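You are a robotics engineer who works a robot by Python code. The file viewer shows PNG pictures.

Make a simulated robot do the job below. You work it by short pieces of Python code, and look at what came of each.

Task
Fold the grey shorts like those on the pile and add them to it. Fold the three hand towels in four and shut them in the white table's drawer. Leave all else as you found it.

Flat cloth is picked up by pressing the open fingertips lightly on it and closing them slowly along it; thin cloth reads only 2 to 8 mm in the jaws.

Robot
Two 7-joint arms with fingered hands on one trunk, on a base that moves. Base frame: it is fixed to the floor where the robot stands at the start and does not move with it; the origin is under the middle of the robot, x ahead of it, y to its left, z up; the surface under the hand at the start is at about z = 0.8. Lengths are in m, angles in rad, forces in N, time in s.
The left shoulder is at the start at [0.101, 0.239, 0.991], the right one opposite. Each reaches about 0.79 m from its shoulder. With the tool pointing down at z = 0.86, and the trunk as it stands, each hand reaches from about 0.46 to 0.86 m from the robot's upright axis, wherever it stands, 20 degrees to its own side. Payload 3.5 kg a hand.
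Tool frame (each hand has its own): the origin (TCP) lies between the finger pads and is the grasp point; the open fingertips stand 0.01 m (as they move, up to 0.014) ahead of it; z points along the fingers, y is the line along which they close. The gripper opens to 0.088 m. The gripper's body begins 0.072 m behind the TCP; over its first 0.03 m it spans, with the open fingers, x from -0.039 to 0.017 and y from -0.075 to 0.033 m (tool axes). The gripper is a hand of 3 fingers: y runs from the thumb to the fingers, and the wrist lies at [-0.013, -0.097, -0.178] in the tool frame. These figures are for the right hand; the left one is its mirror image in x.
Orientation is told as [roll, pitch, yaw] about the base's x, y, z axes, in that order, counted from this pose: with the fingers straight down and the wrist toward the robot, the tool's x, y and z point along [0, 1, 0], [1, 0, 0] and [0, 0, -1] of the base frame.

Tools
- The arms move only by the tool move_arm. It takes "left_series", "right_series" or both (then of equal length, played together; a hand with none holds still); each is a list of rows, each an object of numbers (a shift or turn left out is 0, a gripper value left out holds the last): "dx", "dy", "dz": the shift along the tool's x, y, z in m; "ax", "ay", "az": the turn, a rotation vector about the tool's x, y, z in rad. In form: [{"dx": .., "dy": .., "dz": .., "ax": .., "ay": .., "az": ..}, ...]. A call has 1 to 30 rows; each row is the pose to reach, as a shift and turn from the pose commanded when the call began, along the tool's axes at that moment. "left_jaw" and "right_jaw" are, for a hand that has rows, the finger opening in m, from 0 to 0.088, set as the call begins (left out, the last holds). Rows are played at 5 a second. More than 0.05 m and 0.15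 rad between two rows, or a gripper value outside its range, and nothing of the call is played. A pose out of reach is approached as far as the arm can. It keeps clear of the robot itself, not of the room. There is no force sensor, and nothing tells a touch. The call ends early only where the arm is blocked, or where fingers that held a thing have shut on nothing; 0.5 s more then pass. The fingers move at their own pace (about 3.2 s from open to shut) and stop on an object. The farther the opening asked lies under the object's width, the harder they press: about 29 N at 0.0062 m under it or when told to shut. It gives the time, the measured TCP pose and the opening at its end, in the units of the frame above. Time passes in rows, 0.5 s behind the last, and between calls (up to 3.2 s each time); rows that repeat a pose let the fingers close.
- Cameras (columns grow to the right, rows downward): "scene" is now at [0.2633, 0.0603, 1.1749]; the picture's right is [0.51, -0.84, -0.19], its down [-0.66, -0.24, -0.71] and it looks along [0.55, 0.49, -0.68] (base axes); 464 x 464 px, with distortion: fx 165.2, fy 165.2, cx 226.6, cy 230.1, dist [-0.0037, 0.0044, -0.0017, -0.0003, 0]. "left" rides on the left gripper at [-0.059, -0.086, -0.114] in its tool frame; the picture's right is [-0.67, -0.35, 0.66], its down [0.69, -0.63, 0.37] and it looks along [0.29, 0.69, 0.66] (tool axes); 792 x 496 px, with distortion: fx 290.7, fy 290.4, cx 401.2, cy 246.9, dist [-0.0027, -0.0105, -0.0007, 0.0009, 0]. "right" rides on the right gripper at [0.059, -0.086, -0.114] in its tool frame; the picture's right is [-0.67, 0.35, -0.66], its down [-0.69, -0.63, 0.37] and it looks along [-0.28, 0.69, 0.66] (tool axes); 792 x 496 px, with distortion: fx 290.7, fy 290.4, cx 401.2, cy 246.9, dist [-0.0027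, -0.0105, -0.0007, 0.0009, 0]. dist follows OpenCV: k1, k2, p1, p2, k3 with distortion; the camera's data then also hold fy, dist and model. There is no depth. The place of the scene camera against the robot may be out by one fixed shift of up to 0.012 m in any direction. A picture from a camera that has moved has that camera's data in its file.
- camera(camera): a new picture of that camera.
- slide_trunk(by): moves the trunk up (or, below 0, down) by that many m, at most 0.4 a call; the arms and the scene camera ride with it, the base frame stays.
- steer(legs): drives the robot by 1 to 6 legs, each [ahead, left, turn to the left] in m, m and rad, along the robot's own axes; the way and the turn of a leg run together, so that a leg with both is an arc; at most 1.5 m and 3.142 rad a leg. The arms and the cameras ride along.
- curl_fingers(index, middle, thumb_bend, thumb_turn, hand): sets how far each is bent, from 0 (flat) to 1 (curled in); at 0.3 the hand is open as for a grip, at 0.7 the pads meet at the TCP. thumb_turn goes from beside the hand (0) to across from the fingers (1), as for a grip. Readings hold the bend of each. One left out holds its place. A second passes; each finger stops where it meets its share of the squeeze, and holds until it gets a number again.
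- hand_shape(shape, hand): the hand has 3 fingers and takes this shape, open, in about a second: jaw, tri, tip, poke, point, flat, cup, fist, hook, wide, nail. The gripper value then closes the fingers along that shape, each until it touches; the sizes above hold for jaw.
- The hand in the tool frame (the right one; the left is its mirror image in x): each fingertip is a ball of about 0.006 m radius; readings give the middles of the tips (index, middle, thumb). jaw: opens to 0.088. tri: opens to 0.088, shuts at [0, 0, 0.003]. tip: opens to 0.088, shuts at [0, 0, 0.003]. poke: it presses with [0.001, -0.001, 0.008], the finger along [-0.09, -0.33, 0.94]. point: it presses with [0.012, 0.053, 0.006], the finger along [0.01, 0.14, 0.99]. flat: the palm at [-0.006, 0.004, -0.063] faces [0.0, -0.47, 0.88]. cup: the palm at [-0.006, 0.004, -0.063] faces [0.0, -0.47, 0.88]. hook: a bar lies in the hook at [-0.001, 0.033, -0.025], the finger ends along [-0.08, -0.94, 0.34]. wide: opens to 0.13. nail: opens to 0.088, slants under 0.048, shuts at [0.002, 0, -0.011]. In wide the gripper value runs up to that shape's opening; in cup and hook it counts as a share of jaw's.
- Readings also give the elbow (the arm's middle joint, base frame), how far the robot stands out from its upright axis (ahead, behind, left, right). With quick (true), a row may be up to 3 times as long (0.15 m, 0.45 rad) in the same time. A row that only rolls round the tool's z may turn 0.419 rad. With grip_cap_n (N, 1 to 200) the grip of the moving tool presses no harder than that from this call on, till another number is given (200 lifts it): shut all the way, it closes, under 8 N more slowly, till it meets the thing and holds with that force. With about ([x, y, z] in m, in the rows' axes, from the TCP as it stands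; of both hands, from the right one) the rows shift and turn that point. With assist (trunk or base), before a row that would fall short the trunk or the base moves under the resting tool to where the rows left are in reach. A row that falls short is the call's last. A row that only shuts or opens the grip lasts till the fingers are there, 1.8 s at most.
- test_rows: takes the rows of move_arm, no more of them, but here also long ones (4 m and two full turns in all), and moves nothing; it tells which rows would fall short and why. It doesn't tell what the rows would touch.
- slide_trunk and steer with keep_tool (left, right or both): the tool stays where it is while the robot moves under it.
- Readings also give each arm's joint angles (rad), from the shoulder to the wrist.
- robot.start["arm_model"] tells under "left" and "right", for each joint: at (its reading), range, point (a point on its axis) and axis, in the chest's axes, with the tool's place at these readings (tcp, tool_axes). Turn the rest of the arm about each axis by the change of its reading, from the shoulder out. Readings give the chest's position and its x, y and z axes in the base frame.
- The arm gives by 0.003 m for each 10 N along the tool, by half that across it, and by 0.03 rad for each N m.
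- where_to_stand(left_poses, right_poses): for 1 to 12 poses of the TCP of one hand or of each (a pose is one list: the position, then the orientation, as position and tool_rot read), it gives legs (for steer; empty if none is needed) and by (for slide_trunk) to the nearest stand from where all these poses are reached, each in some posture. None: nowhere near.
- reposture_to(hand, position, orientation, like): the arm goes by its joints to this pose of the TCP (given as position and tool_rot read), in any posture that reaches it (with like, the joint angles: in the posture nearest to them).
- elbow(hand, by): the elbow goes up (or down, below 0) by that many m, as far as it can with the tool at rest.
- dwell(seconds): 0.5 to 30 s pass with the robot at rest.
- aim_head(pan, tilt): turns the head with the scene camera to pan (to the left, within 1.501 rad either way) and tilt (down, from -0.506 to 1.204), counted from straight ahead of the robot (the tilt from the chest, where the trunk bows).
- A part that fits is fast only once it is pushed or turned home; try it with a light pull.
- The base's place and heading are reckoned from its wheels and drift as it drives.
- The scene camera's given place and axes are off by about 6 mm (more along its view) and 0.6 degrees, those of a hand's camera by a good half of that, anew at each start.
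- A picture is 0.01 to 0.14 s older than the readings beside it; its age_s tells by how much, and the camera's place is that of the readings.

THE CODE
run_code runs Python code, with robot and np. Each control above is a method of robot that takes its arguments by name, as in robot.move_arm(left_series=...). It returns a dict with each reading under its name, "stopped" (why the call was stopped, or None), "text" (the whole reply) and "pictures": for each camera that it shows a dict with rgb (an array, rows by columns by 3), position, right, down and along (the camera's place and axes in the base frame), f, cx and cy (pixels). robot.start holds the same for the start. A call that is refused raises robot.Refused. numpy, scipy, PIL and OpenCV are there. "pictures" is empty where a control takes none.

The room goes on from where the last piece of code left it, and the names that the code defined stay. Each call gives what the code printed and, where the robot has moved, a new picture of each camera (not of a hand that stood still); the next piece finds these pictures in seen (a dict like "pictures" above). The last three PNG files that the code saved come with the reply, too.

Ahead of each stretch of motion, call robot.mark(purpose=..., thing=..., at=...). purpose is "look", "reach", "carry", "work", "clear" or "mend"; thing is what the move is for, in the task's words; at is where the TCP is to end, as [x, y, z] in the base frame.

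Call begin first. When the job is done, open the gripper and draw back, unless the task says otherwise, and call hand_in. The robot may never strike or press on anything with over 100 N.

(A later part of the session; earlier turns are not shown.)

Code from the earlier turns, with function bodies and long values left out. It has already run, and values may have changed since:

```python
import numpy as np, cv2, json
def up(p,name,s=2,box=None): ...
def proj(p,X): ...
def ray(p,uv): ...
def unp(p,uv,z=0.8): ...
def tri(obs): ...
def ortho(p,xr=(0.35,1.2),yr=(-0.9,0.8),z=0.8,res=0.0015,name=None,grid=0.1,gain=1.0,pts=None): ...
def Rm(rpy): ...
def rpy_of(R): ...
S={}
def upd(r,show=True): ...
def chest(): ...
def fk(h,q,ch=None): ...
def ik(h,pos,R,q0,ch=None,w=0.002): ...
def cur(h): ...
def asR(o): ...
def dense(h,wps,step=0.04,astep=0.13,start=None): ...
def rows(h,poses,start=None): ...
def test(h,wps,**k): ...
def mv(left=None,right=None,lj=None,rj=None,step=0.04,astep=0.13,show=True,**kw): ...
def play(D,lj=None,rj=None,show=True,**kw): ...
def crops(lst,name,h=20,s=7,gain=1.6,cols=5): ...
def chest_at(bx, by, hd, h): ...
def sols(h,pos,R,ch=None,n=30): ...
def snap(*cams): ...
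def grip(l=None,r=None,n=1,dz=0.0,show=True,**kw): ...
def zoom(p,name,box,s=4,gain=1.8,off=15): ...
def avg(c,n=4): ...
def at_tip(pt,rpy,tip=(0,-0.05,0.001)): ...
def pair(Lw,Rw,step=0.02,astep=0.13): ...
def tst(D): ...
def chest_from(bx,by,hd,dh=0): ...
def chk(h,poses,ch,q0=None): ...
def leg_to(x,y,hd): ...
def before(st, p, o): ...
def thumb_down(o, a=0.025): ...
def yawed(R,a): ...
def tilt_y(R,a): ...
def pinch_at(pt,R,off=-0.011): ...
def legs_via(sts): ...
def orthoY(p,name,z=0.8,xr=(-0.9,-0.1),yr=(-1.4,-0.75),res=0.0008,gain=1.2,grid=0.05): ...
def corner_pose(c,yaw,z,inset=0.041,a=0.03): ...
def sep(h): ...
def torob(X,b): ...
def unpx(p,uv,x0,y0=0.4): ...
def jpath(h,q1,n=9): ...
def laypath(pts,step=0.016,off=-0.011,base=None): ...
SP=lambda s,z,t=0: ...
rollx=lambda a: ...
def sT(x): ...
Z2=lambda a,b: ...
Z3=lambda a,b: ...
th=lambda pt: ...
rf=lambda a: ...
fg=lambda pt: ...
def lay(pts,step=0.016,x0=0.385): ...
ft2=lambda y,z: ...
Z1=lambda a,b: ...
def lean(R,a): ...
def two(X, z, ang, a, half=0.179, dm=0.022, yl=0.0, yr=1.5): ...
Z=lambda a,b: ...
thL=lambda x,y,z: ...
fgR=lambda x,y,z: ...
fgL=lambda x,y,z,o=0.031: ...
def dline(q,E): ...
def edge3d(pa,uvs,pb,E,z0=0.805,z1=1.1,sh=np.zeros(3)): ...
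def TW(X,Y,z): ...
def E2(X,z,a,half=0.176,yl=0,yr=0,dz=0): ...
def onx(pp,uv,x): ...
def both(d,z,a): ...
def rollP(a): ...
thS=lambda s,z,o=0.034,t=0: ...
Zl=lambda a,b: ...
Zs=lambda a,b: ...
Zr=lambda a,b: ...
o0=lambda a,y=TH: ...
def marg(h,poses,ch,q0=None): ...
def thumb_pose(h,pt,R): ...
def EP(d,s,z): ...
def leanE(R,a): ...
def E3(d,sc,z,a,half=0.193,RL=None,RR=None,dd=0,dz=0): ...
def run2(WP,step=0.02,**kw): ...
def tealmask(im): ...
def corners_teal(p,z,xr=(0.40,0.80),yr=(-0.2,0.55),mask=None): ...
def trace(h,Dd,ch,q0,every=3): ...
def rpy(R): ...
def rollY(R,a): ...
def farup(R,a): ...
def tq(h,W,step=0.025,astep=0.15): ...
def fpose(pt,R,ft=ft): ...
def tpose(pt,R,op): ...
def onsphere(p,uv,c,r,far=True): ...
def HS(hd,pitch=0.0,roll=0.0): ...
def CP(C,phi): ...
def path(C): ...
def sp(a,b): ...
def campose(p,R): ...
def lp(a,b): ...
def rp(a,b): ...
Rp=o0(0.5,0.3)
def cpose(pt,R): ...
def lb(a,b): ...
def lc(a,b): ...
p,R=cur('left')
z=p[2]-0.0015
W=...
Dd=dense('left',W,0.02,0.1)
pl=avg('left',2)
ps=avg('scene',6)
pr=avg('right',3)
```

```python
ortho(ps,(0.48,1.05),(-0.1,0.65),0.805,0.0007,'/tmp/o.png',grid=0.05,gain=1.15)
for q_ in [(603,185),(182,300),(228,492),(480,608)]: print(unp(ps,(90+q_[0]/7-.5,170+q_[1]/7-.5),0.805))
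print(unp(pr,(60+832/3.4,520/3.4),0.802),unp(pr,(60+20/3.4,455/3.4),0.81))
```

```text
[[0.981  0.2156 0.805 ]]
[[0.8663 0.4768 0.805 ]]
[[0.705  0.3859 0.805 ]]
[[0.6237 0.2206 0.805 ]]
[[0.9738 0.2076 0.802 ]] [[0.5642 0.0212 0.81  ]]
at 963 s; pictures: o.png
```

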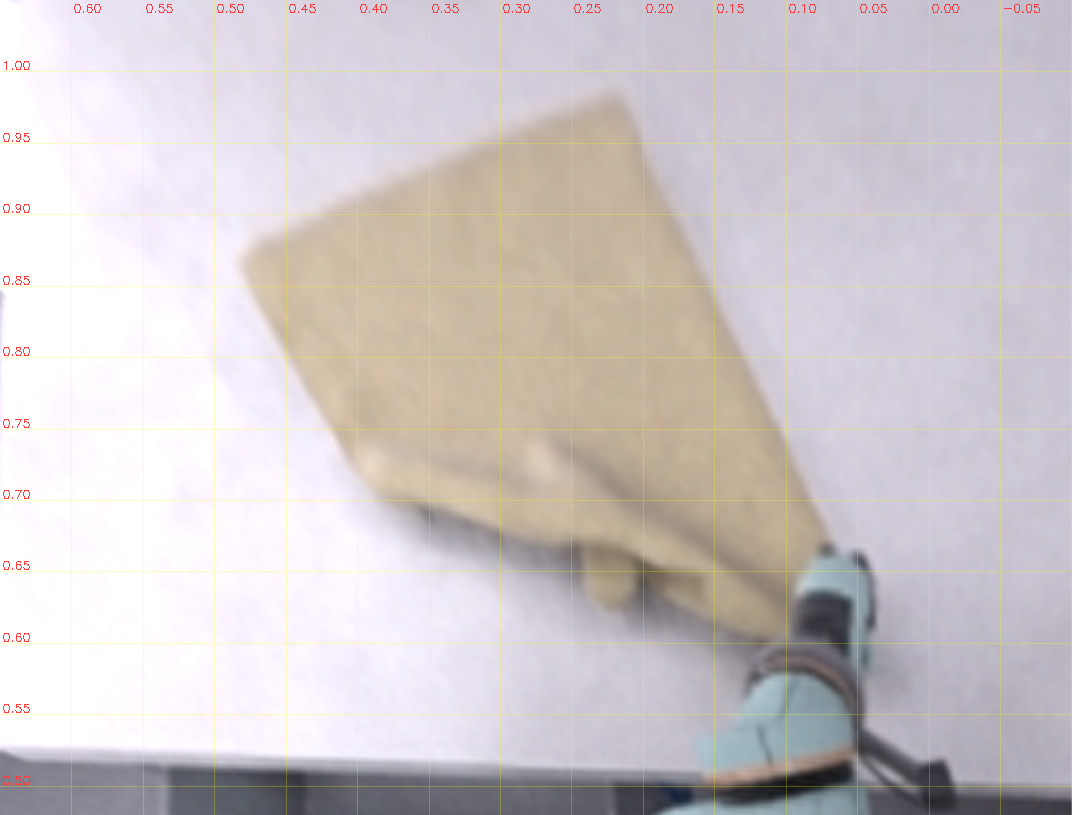

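```python
body={'A':(0.567,0.022),'B':(0.977,0.21),'C':(0.862,0.47),'r1':(0.70,0.38),'lobe':(0.62,0.215)}
def simdrag(body,com,pt,path,rho=0.15):
    P={k:np.array(v,float) for k,v in body.items()};P['com']=np.array(com,float);P['pt']=np.array(pt,float);th=0;mx=0
    for tgt in path:
        tgt=np.array(tgt,float);n=int(np.linalg.norm(tgt-P['pt'])/0.003)+1;p0=P['pt'].copy()
        for i in range(n):
            v=p0+(tgt-p0)*(i+1)/n-P['pt'];r=P['pt']-P['com'];L=np.linalg.norm(r);e=r/L;l=np.array([-e[1],e[0]])
            va,vl=v@e,v@l;w=vl*L/(L*L+rho**2);dc=va*e+(vl-w*L)*l;mx=max(mx,abs(np.degrees(np.arctan2(vl-w*L,va))))
            Rz=np.array([[np.cos(w),-np.sin(w)],[np.sin(w),np.cos(w)]]);c=P['com'].copy()
            for k in P: P[k]=c+dc+Rz@(P[k]-c)
            th+=w
    print('rot',round(np.degrees(th)),'max force angle',round(mx),{k:v.round(3).tolist() for k,v in P.items()});return P,th
P1,t1=simdrag(body,(0.735,0.25),(0.597,0.039),[(0.60,-0.04),(0.635,-0.12),(0.68,-0.16)])
a=np.radians(205)+t1;b=np.radians(-66)+t1
pc=P1['C']+0.03*np.array([np.cos(a),np.sin(a)])+0.04*np.array([np.cos(b),np.sin(b)]);print(pc)
P2,t2=simdrag({k:P1[k] for k in body},P1['com'],pc,[pc+[-0.07,0.05],(0.60,0.385),(0.528,0.385)])
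z=cur('left')[0][2]
print(tq('left',[((0.605,-0.04,z),o0(0.36,-0.05)),((0.64,-0.12,z),o0(0.36,-0.1)),((0.685,-0.16,z),o0(0.4,-0.2))]))
```

```text
rot 26 max force angle 28 {'A': [0.661, -0.188], 'B': [0.946, 0.16], 'C': [0.729, 0.344], 'r1': [0.623, 0.192], 'lobe': [0.623, 0.008], 'com': [0.711, 0.09], 'pt': [0.68, -0.16]}
[0.74068888 0.29457112]
rot 36 max force angle 50 {'A': [0.75, -0.052], 'B': [0.773, 0.399], 'C': [0.489, 0.417], 'r1': [0.494, 0.232], 'lobe': [0.603, 0.085], 'com': [0.626, 0.203], 'pt': [0.528, 0.385]}
(11, 'every row is in reach')
at 963 s; pictures: scene
```

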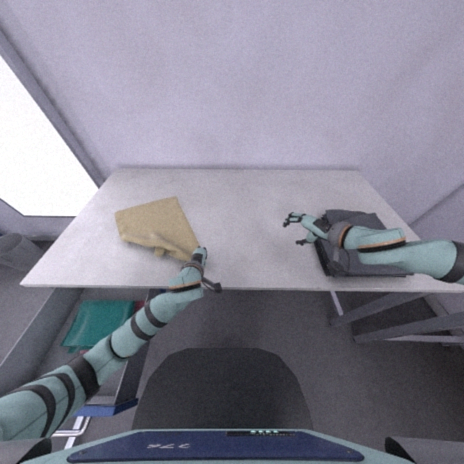

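```python
z=cur('left')[0][2]
Lw=[((0.605,-0.04,z),o0(0.36,-0.05)),((0.64,-0.12,z),o0(0.36,-0.08)),((0.69,-0.165,z),o0(0.4,-0.12))]
pR,RR_=cur('right')
Rw=[(pR+[-0.01,-0.07,0.015],RR_),(pR+[-0.015,-0.12,0.025],RR_),(pR+[-0.015,-0.13,0.025],RR_)]
D=pair(Lw,Rw,0.02)
robot.mark(purpose='work',thing='beige hand towel',at=[0.69,-0.165,0.815])
if tst(D): play(D)
ps=avg('scene',6);pr=avg('right',3);pl=avg('left',2)
ortho(ps,(0.48,1.05),(-0.3,0.5),0.805,0.0007,'/tmp/o.png',grid=0.05,gain=1.15)
zoom(pl,'/tmp/l.png',(150,100,560,496),2.4,gain=1.7,off=10)
```

```text
t 966.5 stopped None
  left [0.69, -0.165, 0.8153] [-0.002, -0.394, -0.121] gap 0.0028 q [0.962, -0.021, -1.051, 1.216, 0.126, -1.433, 1.731] elb [0.426, 0.135, 0.959]
  right [0.5918, -0.3734, 0.9849] [0.009, -0.459, 0.593] gap 0.049 q [0.389, 1.909, -0.688, 2.107, 0.435, 0.175, 1.075] elb [0.223, -0.556, 1.246]
  base [0.147, -0.0245, -0.021] trunk [-0.237, 0.217] chest [0.1561, -0.0289, 1.1611] [0.9916, -0.0223, -0.1274] out [0.58, 0.25, 0.31, 0.6]
at 966 s; pictures: scene, right, left, o.png, l.png
```

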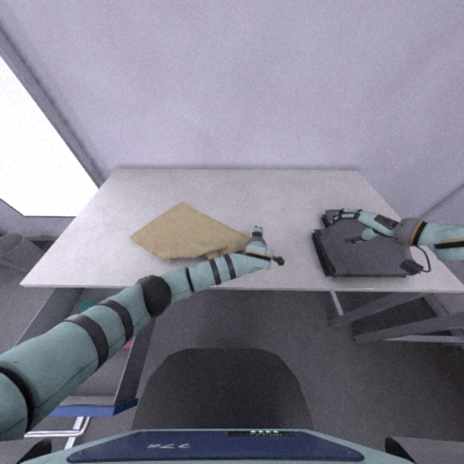

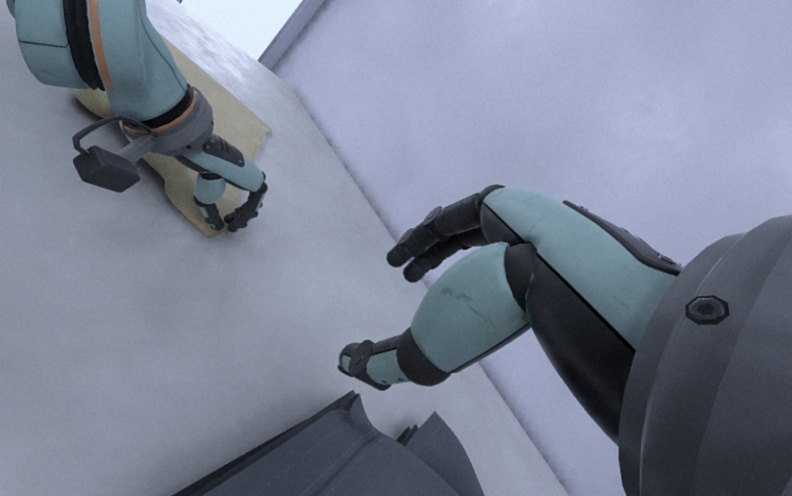

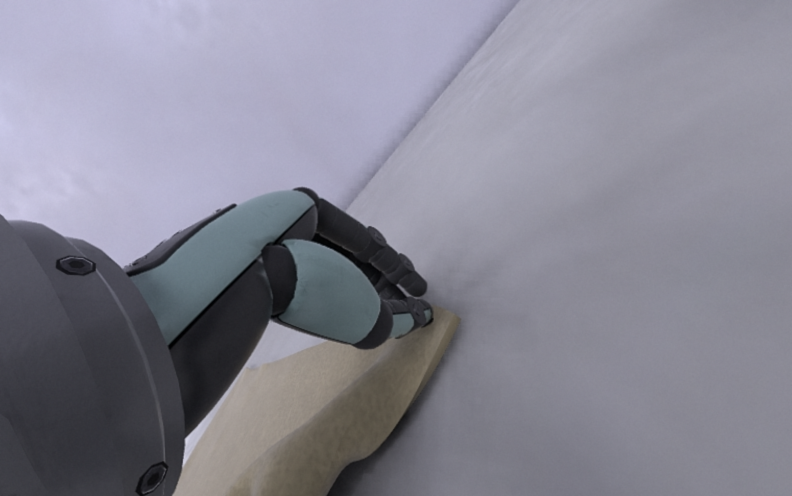

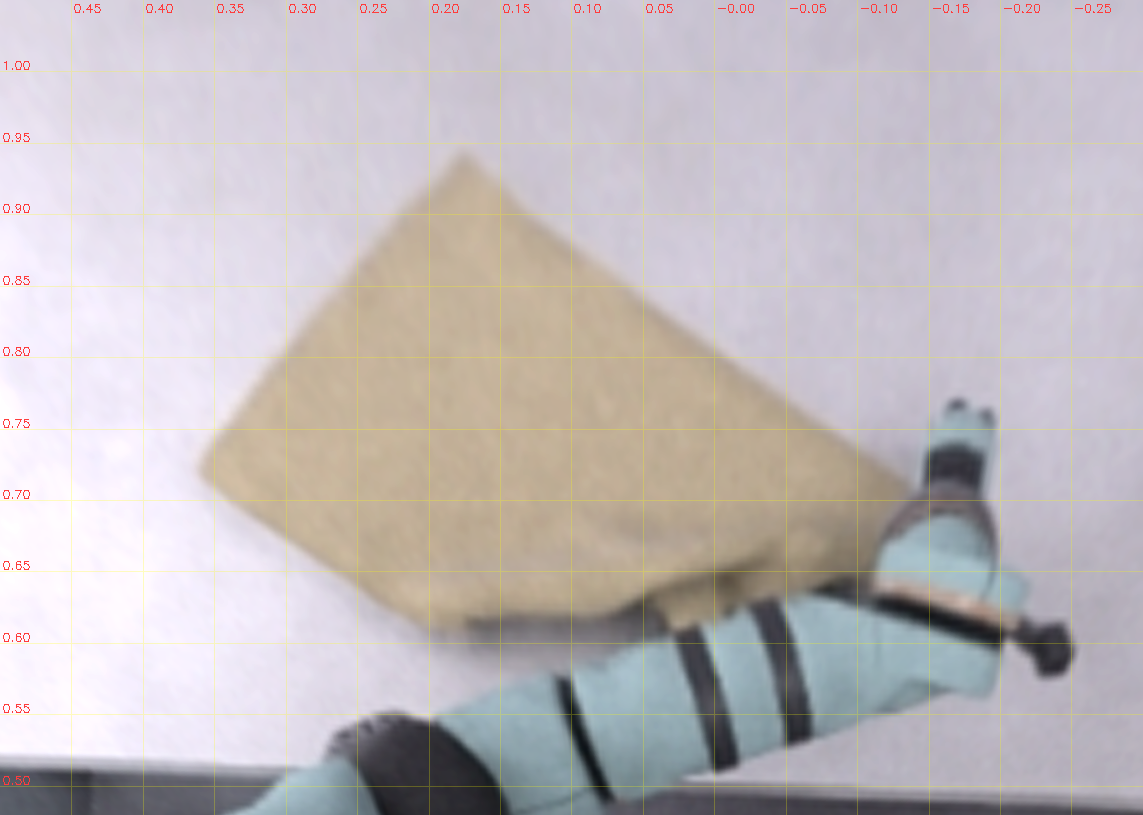

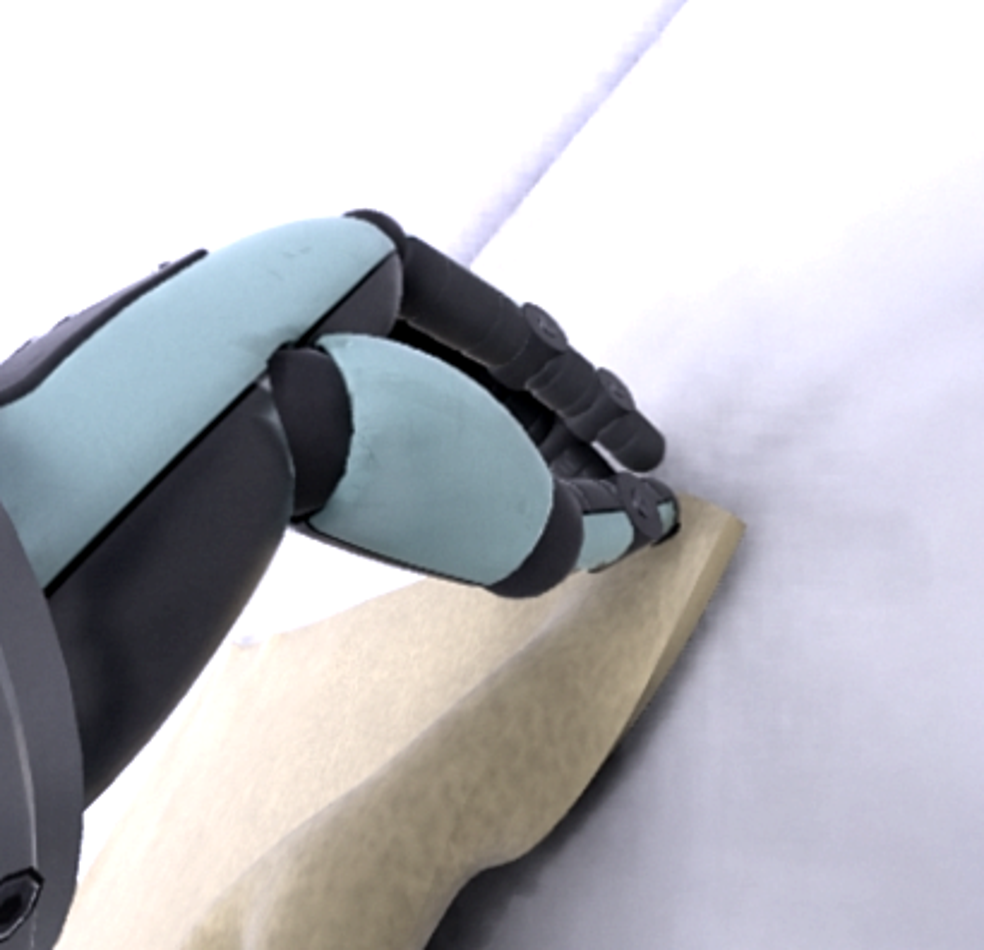

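```python
p,R=cur('left')
Rt=o0(0.35,-0.3);pc=np.array([0.730,0.305])
tp=tpose((pc[0],pc[1],0.8085),Rt,0.05)
W=[(p+[0,0.005,0.04],R,0.02),((0.72,0.05,0.90),o0(0.38,-0.2),0.04),(tp[0]+[0,-0.03,0.06],Rt,0.04),(tp[0]+[0,0,0.03],Rt,0.02)]
Dd=dense('left',W,0.03,0.1)
robot.mark(purpose='reach',thing='beige hand towel',at=tp[0].round(3).tolist())
if tst({'left':Dd}): play({'left':Dd},lj=0.05)
ps=avg('scene',6);pl=avg('left',2)
ortho(ps,(0.48,1.05),(-0.3,0.5),0.805,0.0007,'/tmp/o.png',grid=0.05,gain=1.15)
ortho(pl,(0.55,0.9),(0.1,0.45),0.805,0.0004,'/tmp/o2.png',grid=0.05,gain=1.15)
```

```text
t 970.5 stopped None
  left [0.7554, 0.2982, 0.8501] [0.0, -0.356, -0.297] gap 0.0483 q [0.735, 1.203, -0.892, 1.56, 0.848, -0.386, 0.733] elb [0.359, 0.461, 1.074]
  right [0.5911, -0.3719, 0.9854] [0.007, -0.457, 0.593] gap 0.049 q [0.38, 1.916, -0.682, 2.108, 0.466, 0.182, 1.045] elb [0.223, -0.555, 1.247]
  base [0.1469, -0.0244, -0.021] trunk [-0.237, 0.217] chest [0.1564, -0.0266, 1.1606] [0.9915, -0.0225, -0.1281] out [0.65, 0.25, 0.56, 0.6]
at 971 s; pictures: scene, left, o.png, o2.png
```

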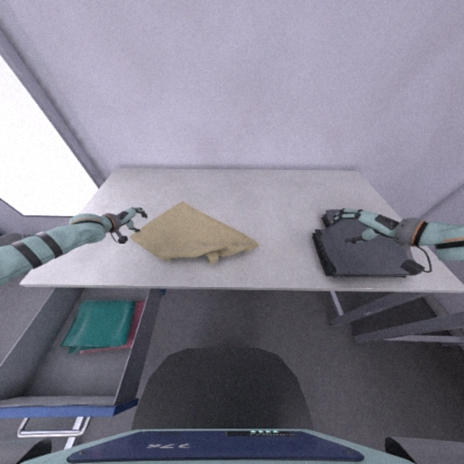

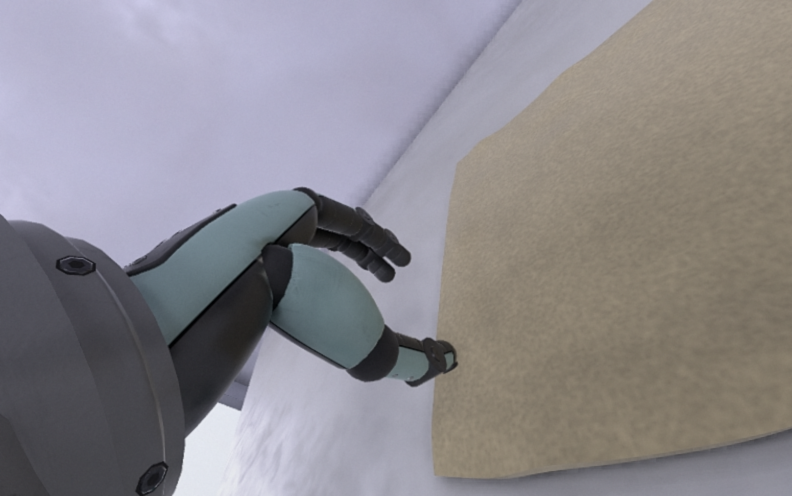

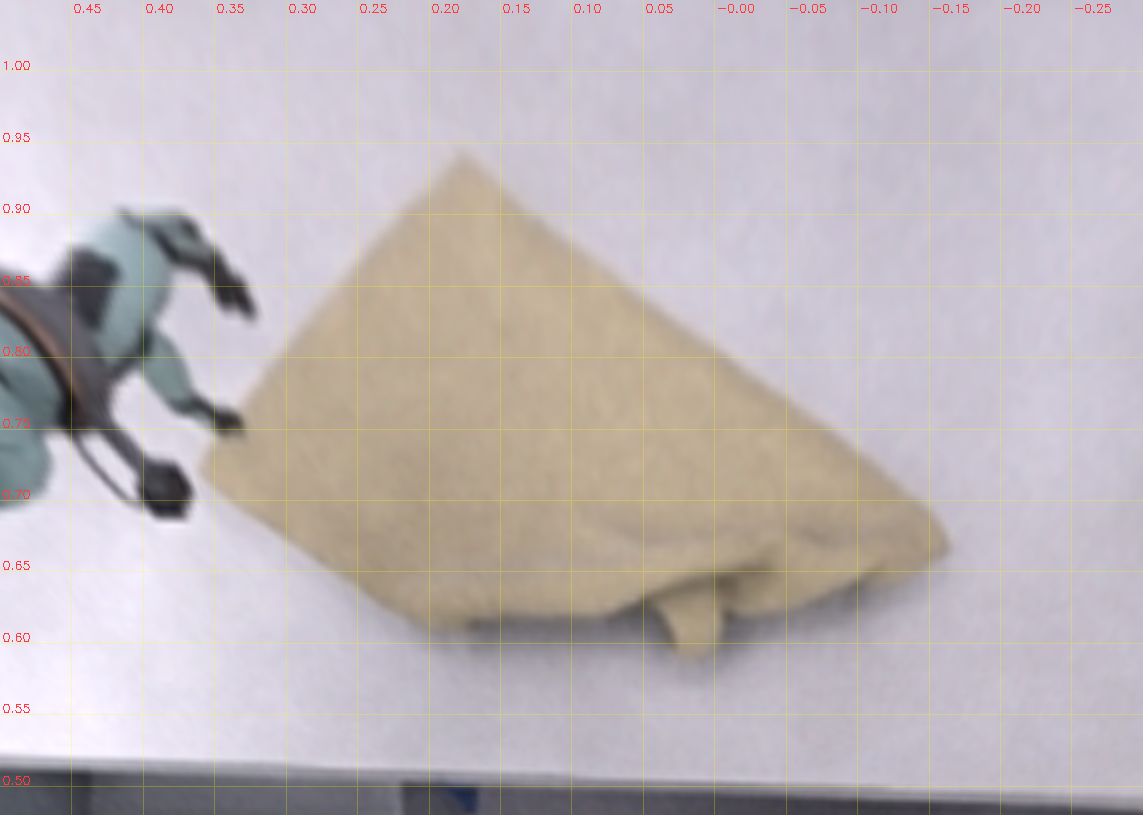

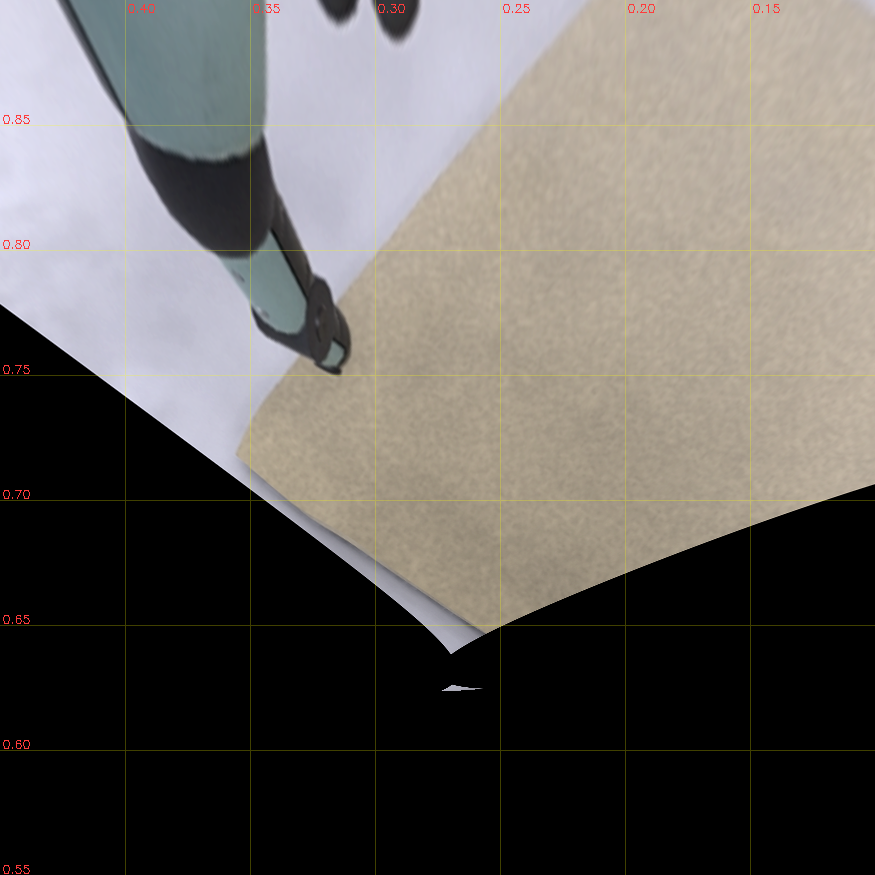

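```python
ZB=0.8085
W=[tpose((0.730,0.306,0.818),Rt,0.05)+(0.012,),tpose((0.730,0.306,ZB),Rt,0.05)+(0.005,),tpose((0.665,0.362,ZB),o0(0.35,-0.15),0.05)+(0.016,),tpose((0.597,0.392,ZB),o0(0.35,0.0),0.05)+(0.016,),tpose((0.529,0.395,ZB),o0(0.35,0.1),0.05)+(0.013,)]
Dd=dense('left',W,0.02,0.1)
robot.mark(purpose='work',thing='beige hand towel',at=Dd[-1][0].round(3).tolist())
if tst({'left':Dd}): play({'left':Dd})
ps=avg('scene',6);pl=avg('left',2);pr=avg('right',4)
ortho(ps,(0.42,1.0),(-0.2,0.55),0.805,0.0007,'/tmp/o.png',grid=0.05,gain=1.15)
zoom(pr,'/tmp/r.png',(20,0,300,200),4,gain=1.7,off=10)
```

```text
t 975.2 stopped None
  left [0.557, 0.3969, 0.8236] [0.0, -0.346, 0.098] gap 0.049 q [-0.335, 1.162, -0.054, 2.098, 0.295, -0.686, 1.278] elb [0.146, 0.489, 1.044]
  right [0.59, -0.3722, 0.9853] [0.007, -0.459, 0.593] gap 0.049 q [0.382, 1.916, -0.682, 2.108, 0.459, 0.182, 1.051] elb [0.223, -0.555, 1.246]
  base [0.1469, -0.0244, -0.021] trunk [-0.237, 0.217] chest [0.155, -0.0269, 1.1602] [0.9916, -0.0225, -0.1272] out [0.5, 0.25, 0.59, 0.6]
at 975 s; pictures: scene, left, o.png, r.png
```

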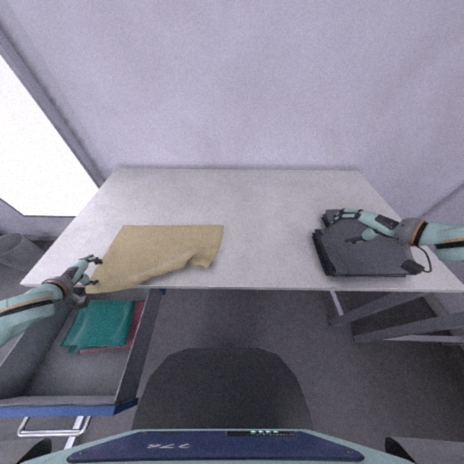

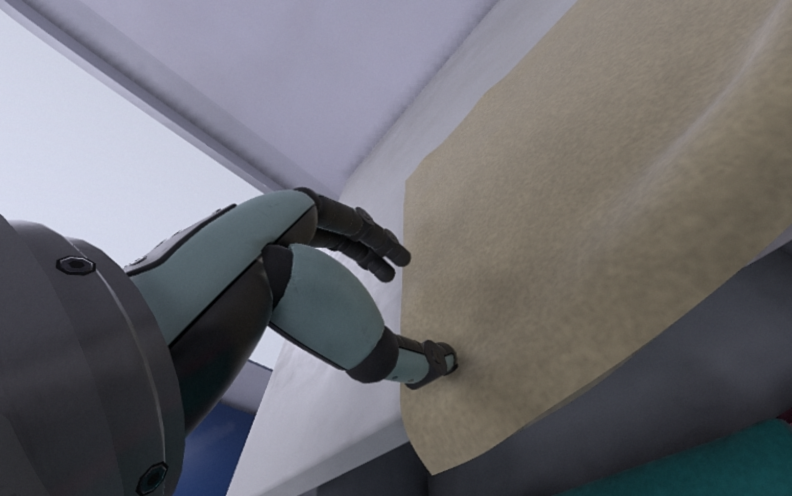

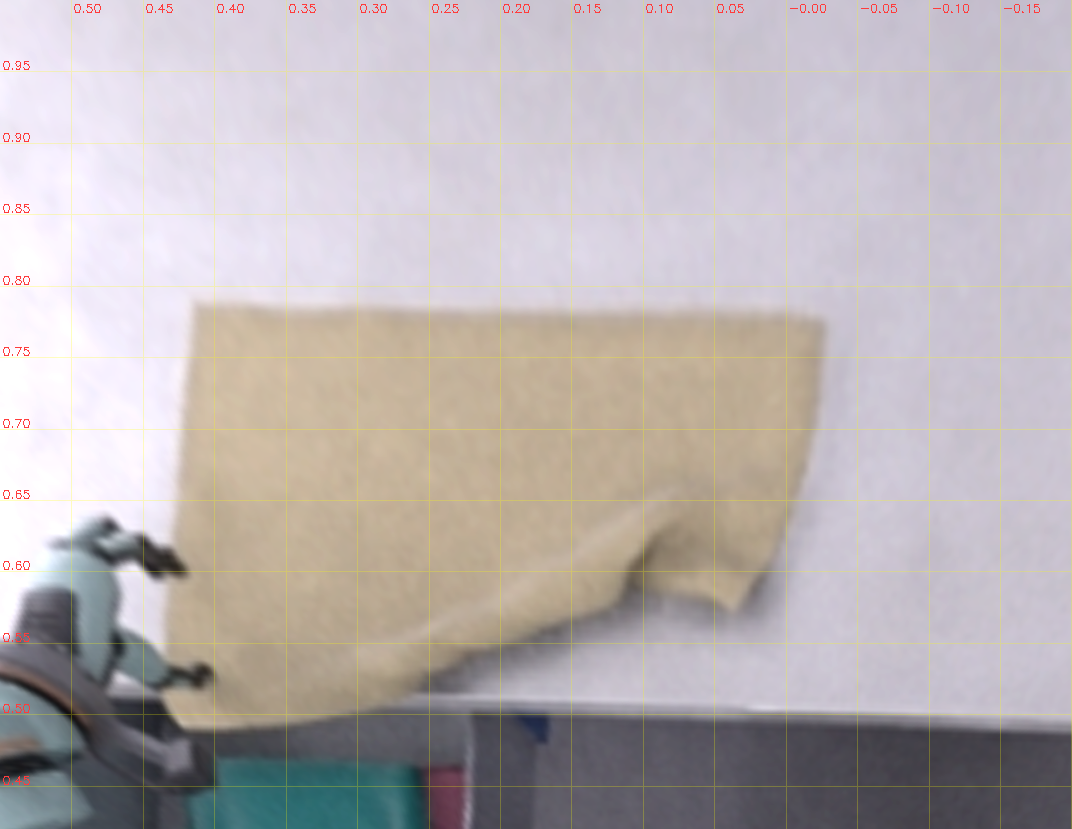

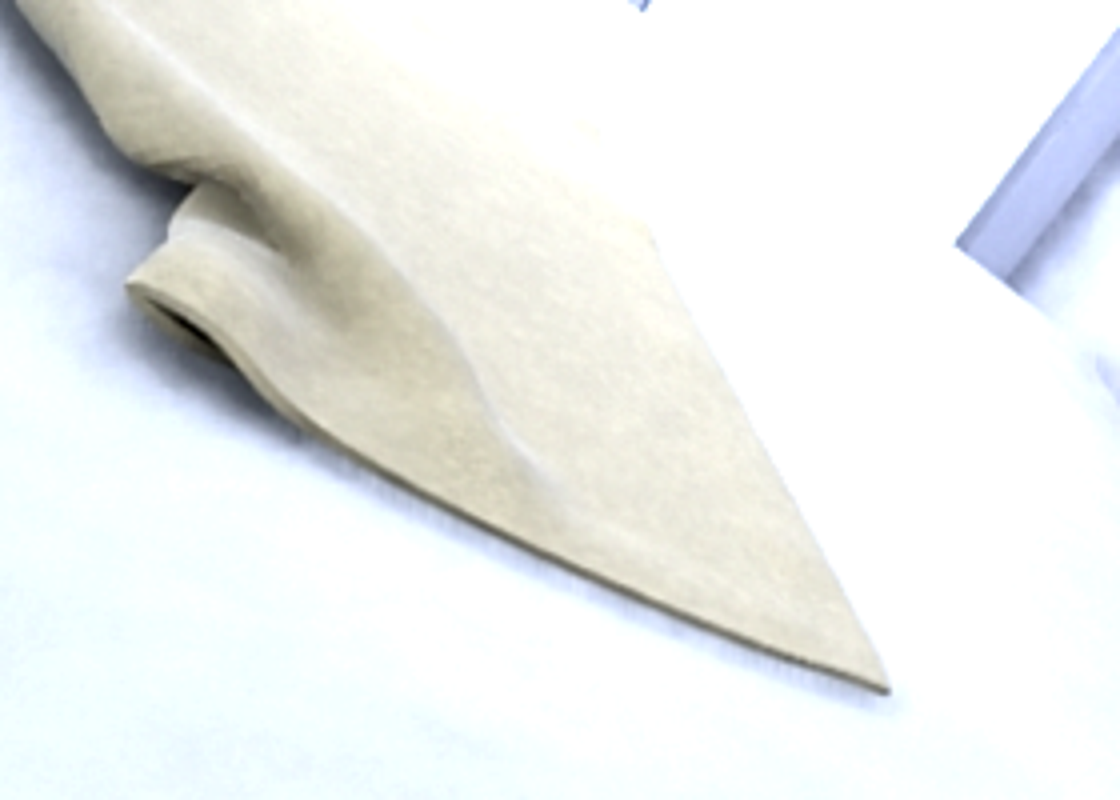

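```python
PL=np.array([0.529,0.395]);PR=np.array([0.722,0.003]);rad=np.linalg.norm(PR-PL);a0=np.arctan2(*(PR-PL)[::-1]);print(rad,np.degrees(a0))
def arcR(deg,yaw,z=ZB):
    a=a0+np.radians(deg);q=PL+rad*np.array([np.cos(a),np.sin(a)]);return tpose((q[0],q[1],z),o0(0.35,yaw),0.049)
t0=arcR(0,1.1)
W=[(t0[0]+[-0.04,-0.14,0.10],o0(0.38,0.9),0.04),(t0[0]+[0,-0.015,0.035],t0[1],0.03),(t0[0]+[0,0,0.01],t0[1],0.012),(t0[0],t0[1],0.005)]
W2=[arcR(-7,1.1),arcR(-14,1.1),arcR(-20,1.12),arcR(-24,1.15)]
Dd=dense('right',W+W2,0.014,0.1)
q=trace('right',Dd,None,S['right_joint angles'],5)
robot.mark(purpose='work',thing='beige hand towel',at=Dd[-1][0].round(3).tolist())
if tst({'right':Dd}): play({'right':Dd})
ps=avg('scene',6);pl=avg('left',2);pr=avg('right',2)
zoom(ps,'/tmp/s.png',(60,210,280,350),5,gain=1.6,off=10)
```

```text
0.4369359220755373 -63.78681203209601
   [ 0.603 -0.34   0.977] 0.0 m0.38 [ 1.03  1.81 -1.3   2.13  0.13  0.07  1.39] [ 0.25 -0.56  1.23]
   [ 0.669 -0.177  0.937] 0.0 m0.57 [ 1.53  1.26 -1.74  1.94  0.26 -0.15  1.43] [ 0.4  -0.49  1.2 ]
   [ 0.719 -0.037  0.882] 0.0 m0.73 [ 1.6   0.72 -1.83  1.45  0.26  0.02  1.4 ] [ 0.49 -0.36  1.17]
   [0.735 0.028 0.831] 0.0 m0.69 [ 1.54  0.42 -1.87  1.07  0.21  0.2   1.36] [ 0.51 -0.28  1.12]
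   [0.698 0.012 0.821] 0.0 m0.77 [ 1.47  0.54 -1.79  1.3   0.21  0.04  1.33] [ 0.5  -0.32  1.11]
   [ 0.634 -0.007  0.821] 0.0 m0.85 [ 1.38  0.7  -1.71  1.64  0.19 -0.2   1.34] [ 0.48 -0.38  1.1 ]
   [ 0.578 -0.015  0.821] 0.0 m0.65 [ 1.3   0.78 -1.68  1.86  0.16 -0.34  1.35] [ 0.47 -0.4   1.09]
   [ 0.557 -0.016  0.821] 0.0 m0.59 [ 1.28  0.8  -1.68  1.93  0.15 -0.38  1.35] [ 0.46 -0.41  1.09]
min marg 0.38 maxerr 0.000
t 983.0 stopped None
  left [0.5572, 0.3981, 0.8239] [0.0, -0.344, 0.1] gap 0.0536 q [-0.333, 1.162, -0.058, 2.094, 0.295, -0.682, 1.276] elb [0.146, 0.489, 1.046]
  right [0.5577, -0.0166, 0.8231] [-0.002, -0.345, 1.157] gap 0.0492 q [1.408, 0.785, -1.838, 1.941, -0.145, -0.391, 1.737] elb [0.476, -0.396, 1.121]
  base [0.1469, -0.0244, -0.021] trunk [-0.237, 0.217] chest [0.1549, -0.0261, 1.1618] [0.9918, -0.0225, -0.1259] out [0.45, 0.25, 0.59, 0.43]
at 984 s; pictures: scene, right, s.png
```

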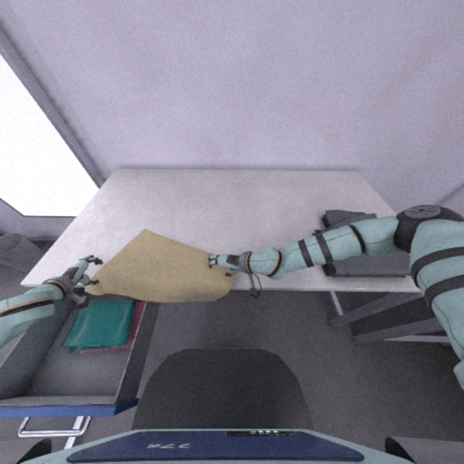

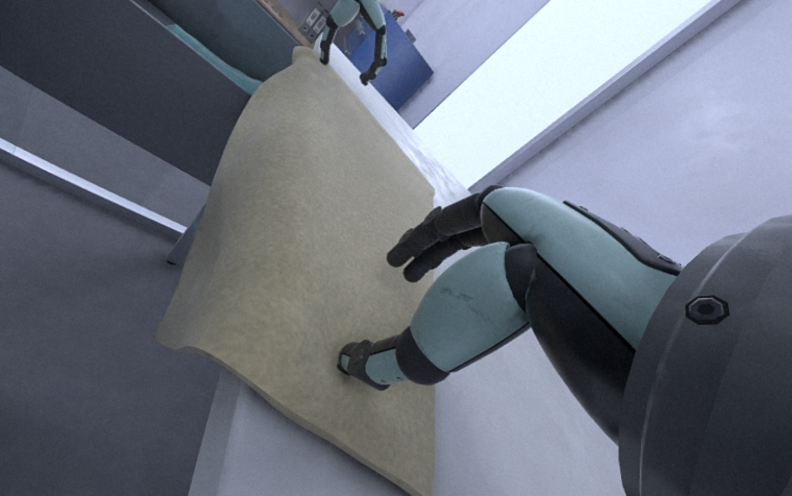

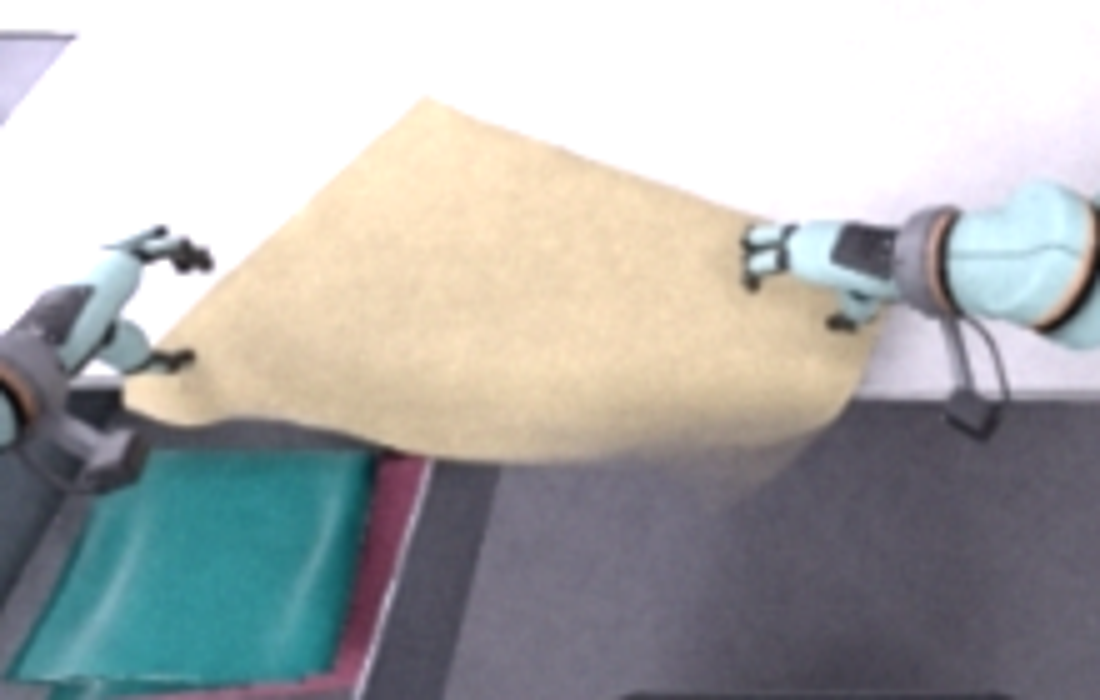

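```python
rad=0.435;dzp=0.002
W2=[arcR(-18,1.12,ZB+dzp),arcR(-11,1.1,ZB+dzp),arcR(-3.0,1.1,ZB+dzp)]
Dd=dense('right',W2,0.012,0.1)
robot.mark(purpose='work',thing='beige hand towel',at=Dd[-1][0].round(3).tolist())
play({'right':Dd})
ps=avg('scene',6);pl=avg('left',2);pr=avg('right',2)
ortho(ps,(0.42,0.9),(-0.2,0.55),0.805,0.0007,'/tmp/o.png',grid=0.05,gain=1.15)
```

```text
t 987.1 stopped None
  left [0.557, 0.3983, 0.8235] [-0.002, -0.344, 0.1] gap 0.0501 q [-0.335, 1.161, -0.058, 2.094, 0.293, -0.682, 1.276] elb [0.146, 0.489, 1.045]
  right [0.7128, 0.0201, 0.8237] [0.004, -0.353, 1.096] gap 0.0501 q [1.468, 0.506, -1.77, 1.23, -0.143, 0.084, 1.656] elb [0.501, -0.3131, 1.111]
  base [0.1469, -0.0244, -0.021] trunk [-0.237, 0.217] chest [0.1549, -0.0255, 1.1618] [0.9918, -0.0226, -0.1258] out [0.6, 0.25, 0.59, 0.35]
at 988 s; pictures: scene, right, o.png
```

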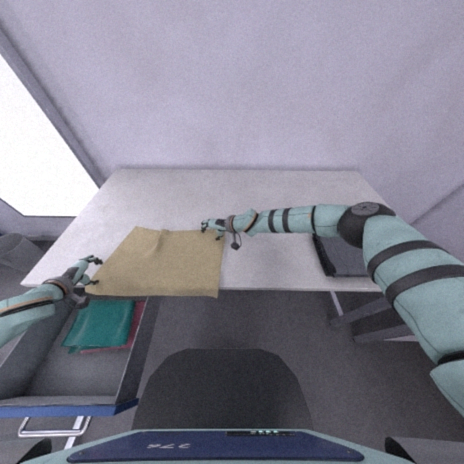

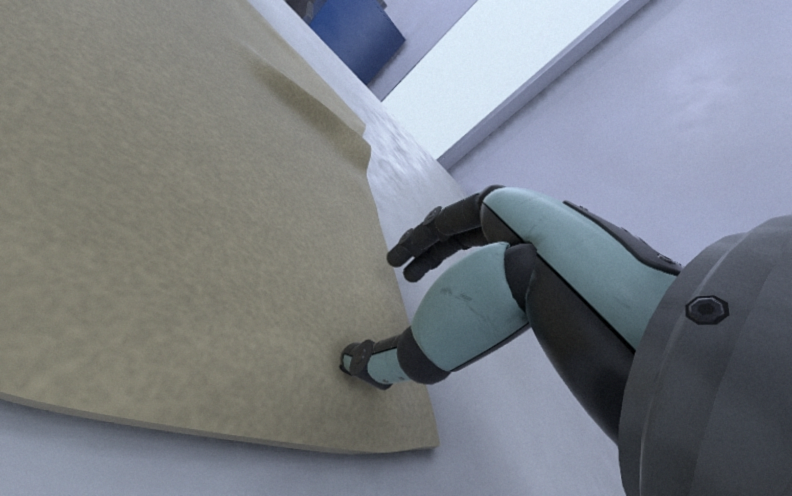

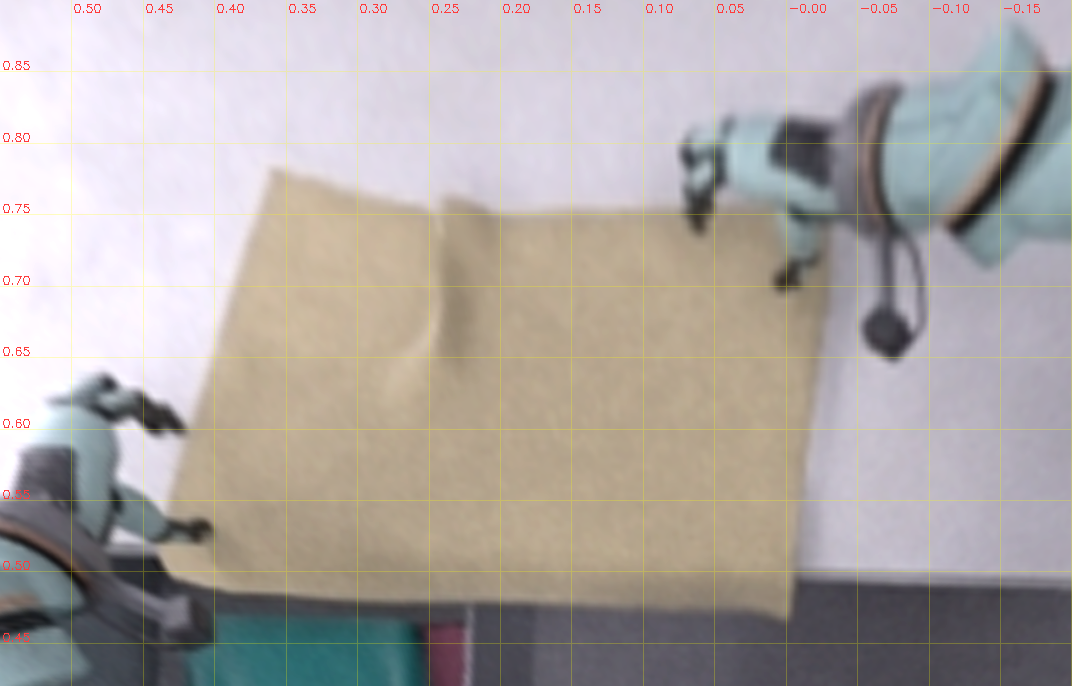

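```python
pL,RL_=cur('left');pR,RR_=cur('right')
Lw=[(pL+[0,0,0.025],RL_,0.012),((0.572,0.412,0.872),o0(0.75,-0.25),0.02)]
Rw=[(pR+[0,0,0.025],RR_,0.012),((0.595,-0.015,0.878),o0(0.65,0.5),0.02)]
D=pair(Lw,Rw,0.02)
robot.mark(purpose='reach',thing='beige hand towel',at=[0.505,0.41,0.815])
if tst(D):
    play(D,lj=0.055,rj=0.055,show=False)
    upd(robot.steer(legs=[[-0.102,0,0]]))
ps=avg('scene',6);pl=avg('left',2);pr=avg('right',2)
zoom(ps,'/tmp/s.png',(70,230,260,290),6,gain=1.6,off=10)
```

```text
t 992.8 stopped None
  left [0.4656, 0.4157, 0.87] [0.005, -0.752, -0.248] gap 0.0541 q [-0.422, 1.03, 0.131, 1.878, -0.091, 0.199, 0.965] elb [0.007, 0.473, 1.0241]
  right [0.4923, -0.0121, 0.8751] [0.004, -0.654, 0.508] gap 0.0561 q [1.098, 0.698, -1.55, 2.096, -0.037, -1.349, 2.065] elb [0.345, -0.392, 1.034]
  base [0.0389, -0.025, -0.016] trunk [-0.237, 0.217] chest [0.0515, -0.0235, 1.1606] [0.9917, -0.0167, -0.1273] out [0.49, 0.26, 0.58, 0.43]
at 993 s; pictures: scene, right, left, s.png
```

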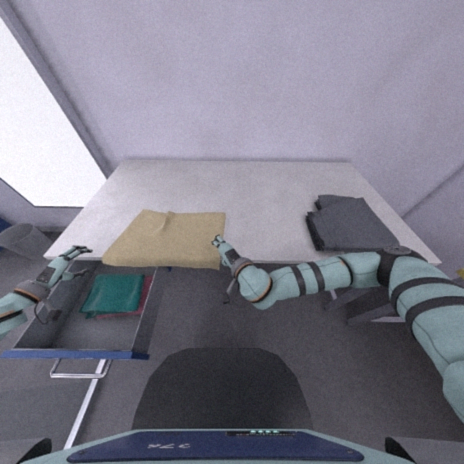

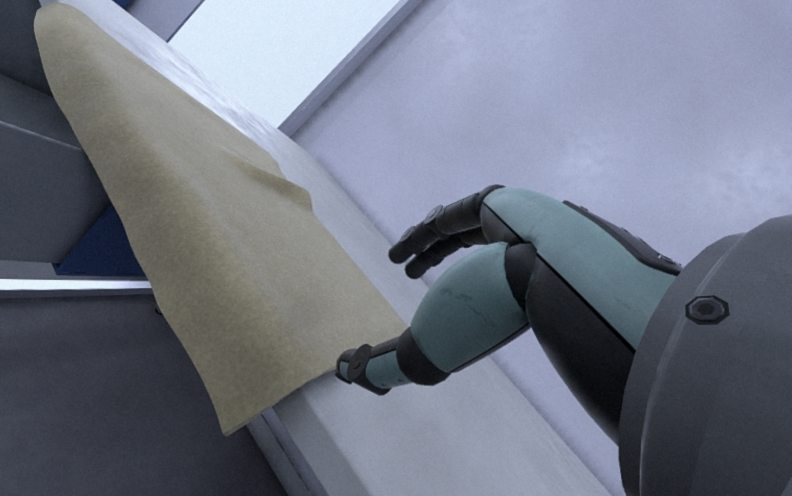

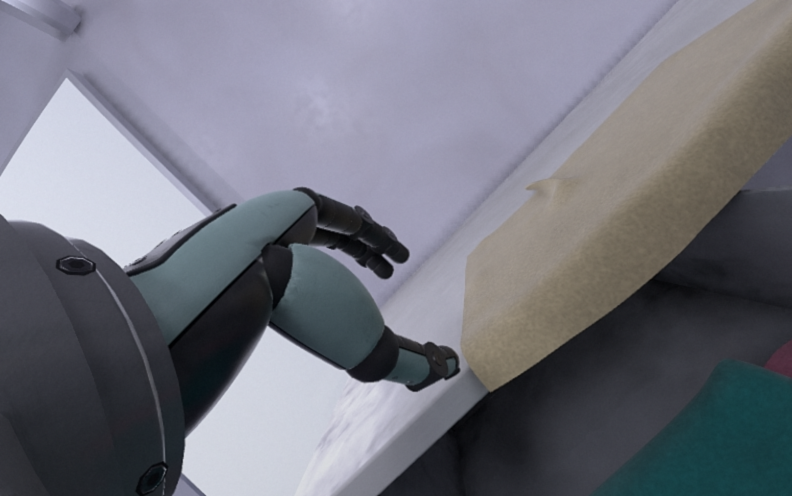

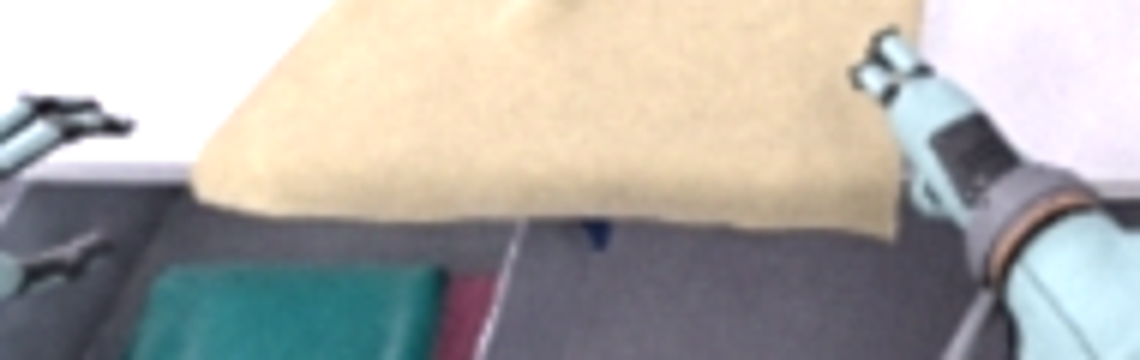

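```python
print('R',tri([(pr,(224.5,435)),(ps,(70+893/6-.5,230+241/6-.5))]))
for z in (0.75,0.76,0.77,0.78): print(z,'R',unp(pr,(224.5,435),z),unp(ps,(70+893/6-.5,230+241/6-.5),z),' L',unp(pl,(490,392),z))
print('R side edge at table',unp(pr,(283,398),0.80),unp(pr,(330,372),0.80),'table edge',unp(pr,(298,392),0.80),unp(pr,(365,490),0.80))
print('L side edge at table',unp(pl,(462,335),0.805),unp(pl,(464,355),0.80),'table edge',unp(pl,(460,378),0.80),unp(pl,(335,478),0.80))
zoom(pl,'/tmp/l.png',(420,280,620,440),5.5,gain=1.8,off=10)
zoom(pr,'/tmp/r.png',(160,320,380,480),5,gain=1.8,off=10)
```

```text
R (array([ 0.4852, -0.003 ,  0.7545]), [0.0036, 0.0036])
0.75 R [[ 0.4902 -0.0059  0.75  ]] [[4.865e-01 7.000e-04 7.500e-01]]  L [[0.5645 0.4428 0.75  ]]
0.76 R [[ 0.4812 -0.0073  0.76  ]] [[4.816e-01 2.000e-04 7.600e-01]]  L [[0.5473 0.4394 0.76  ]]
0.77 R [[ 0.4722 -0.0086  0.77  ]] [[ 4.767e-01 -2.000e-04  7.700e-01]]  L [[0.5301 0.4361 0.77  ]]
0.78 R [[ 0.4632 -0.01    0.78  ]] [[ 4.718e-01 -6.000e-04  7.800e-01]]  L [[0.5129 0.4327 0.78  ]]
R side edge at table [[ 0.4827 -0.0132  0.8   ]] [[ 0.5321 -0.0162  0.8   ]] table edge [[ 0.4947 -0.015   0.8   ]] [[ 0.4945 -0.0753  0.8   ]]
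L side edge at table [[0.5581 0.4231 0.805 ]] [[0.5387 0.431  0.8   ]] table edge [[0.5162 0.4409 0.8   ]] [[0.5437 0.58   0.8   ]]
at 993 s; pictures: l.png, r.png
```

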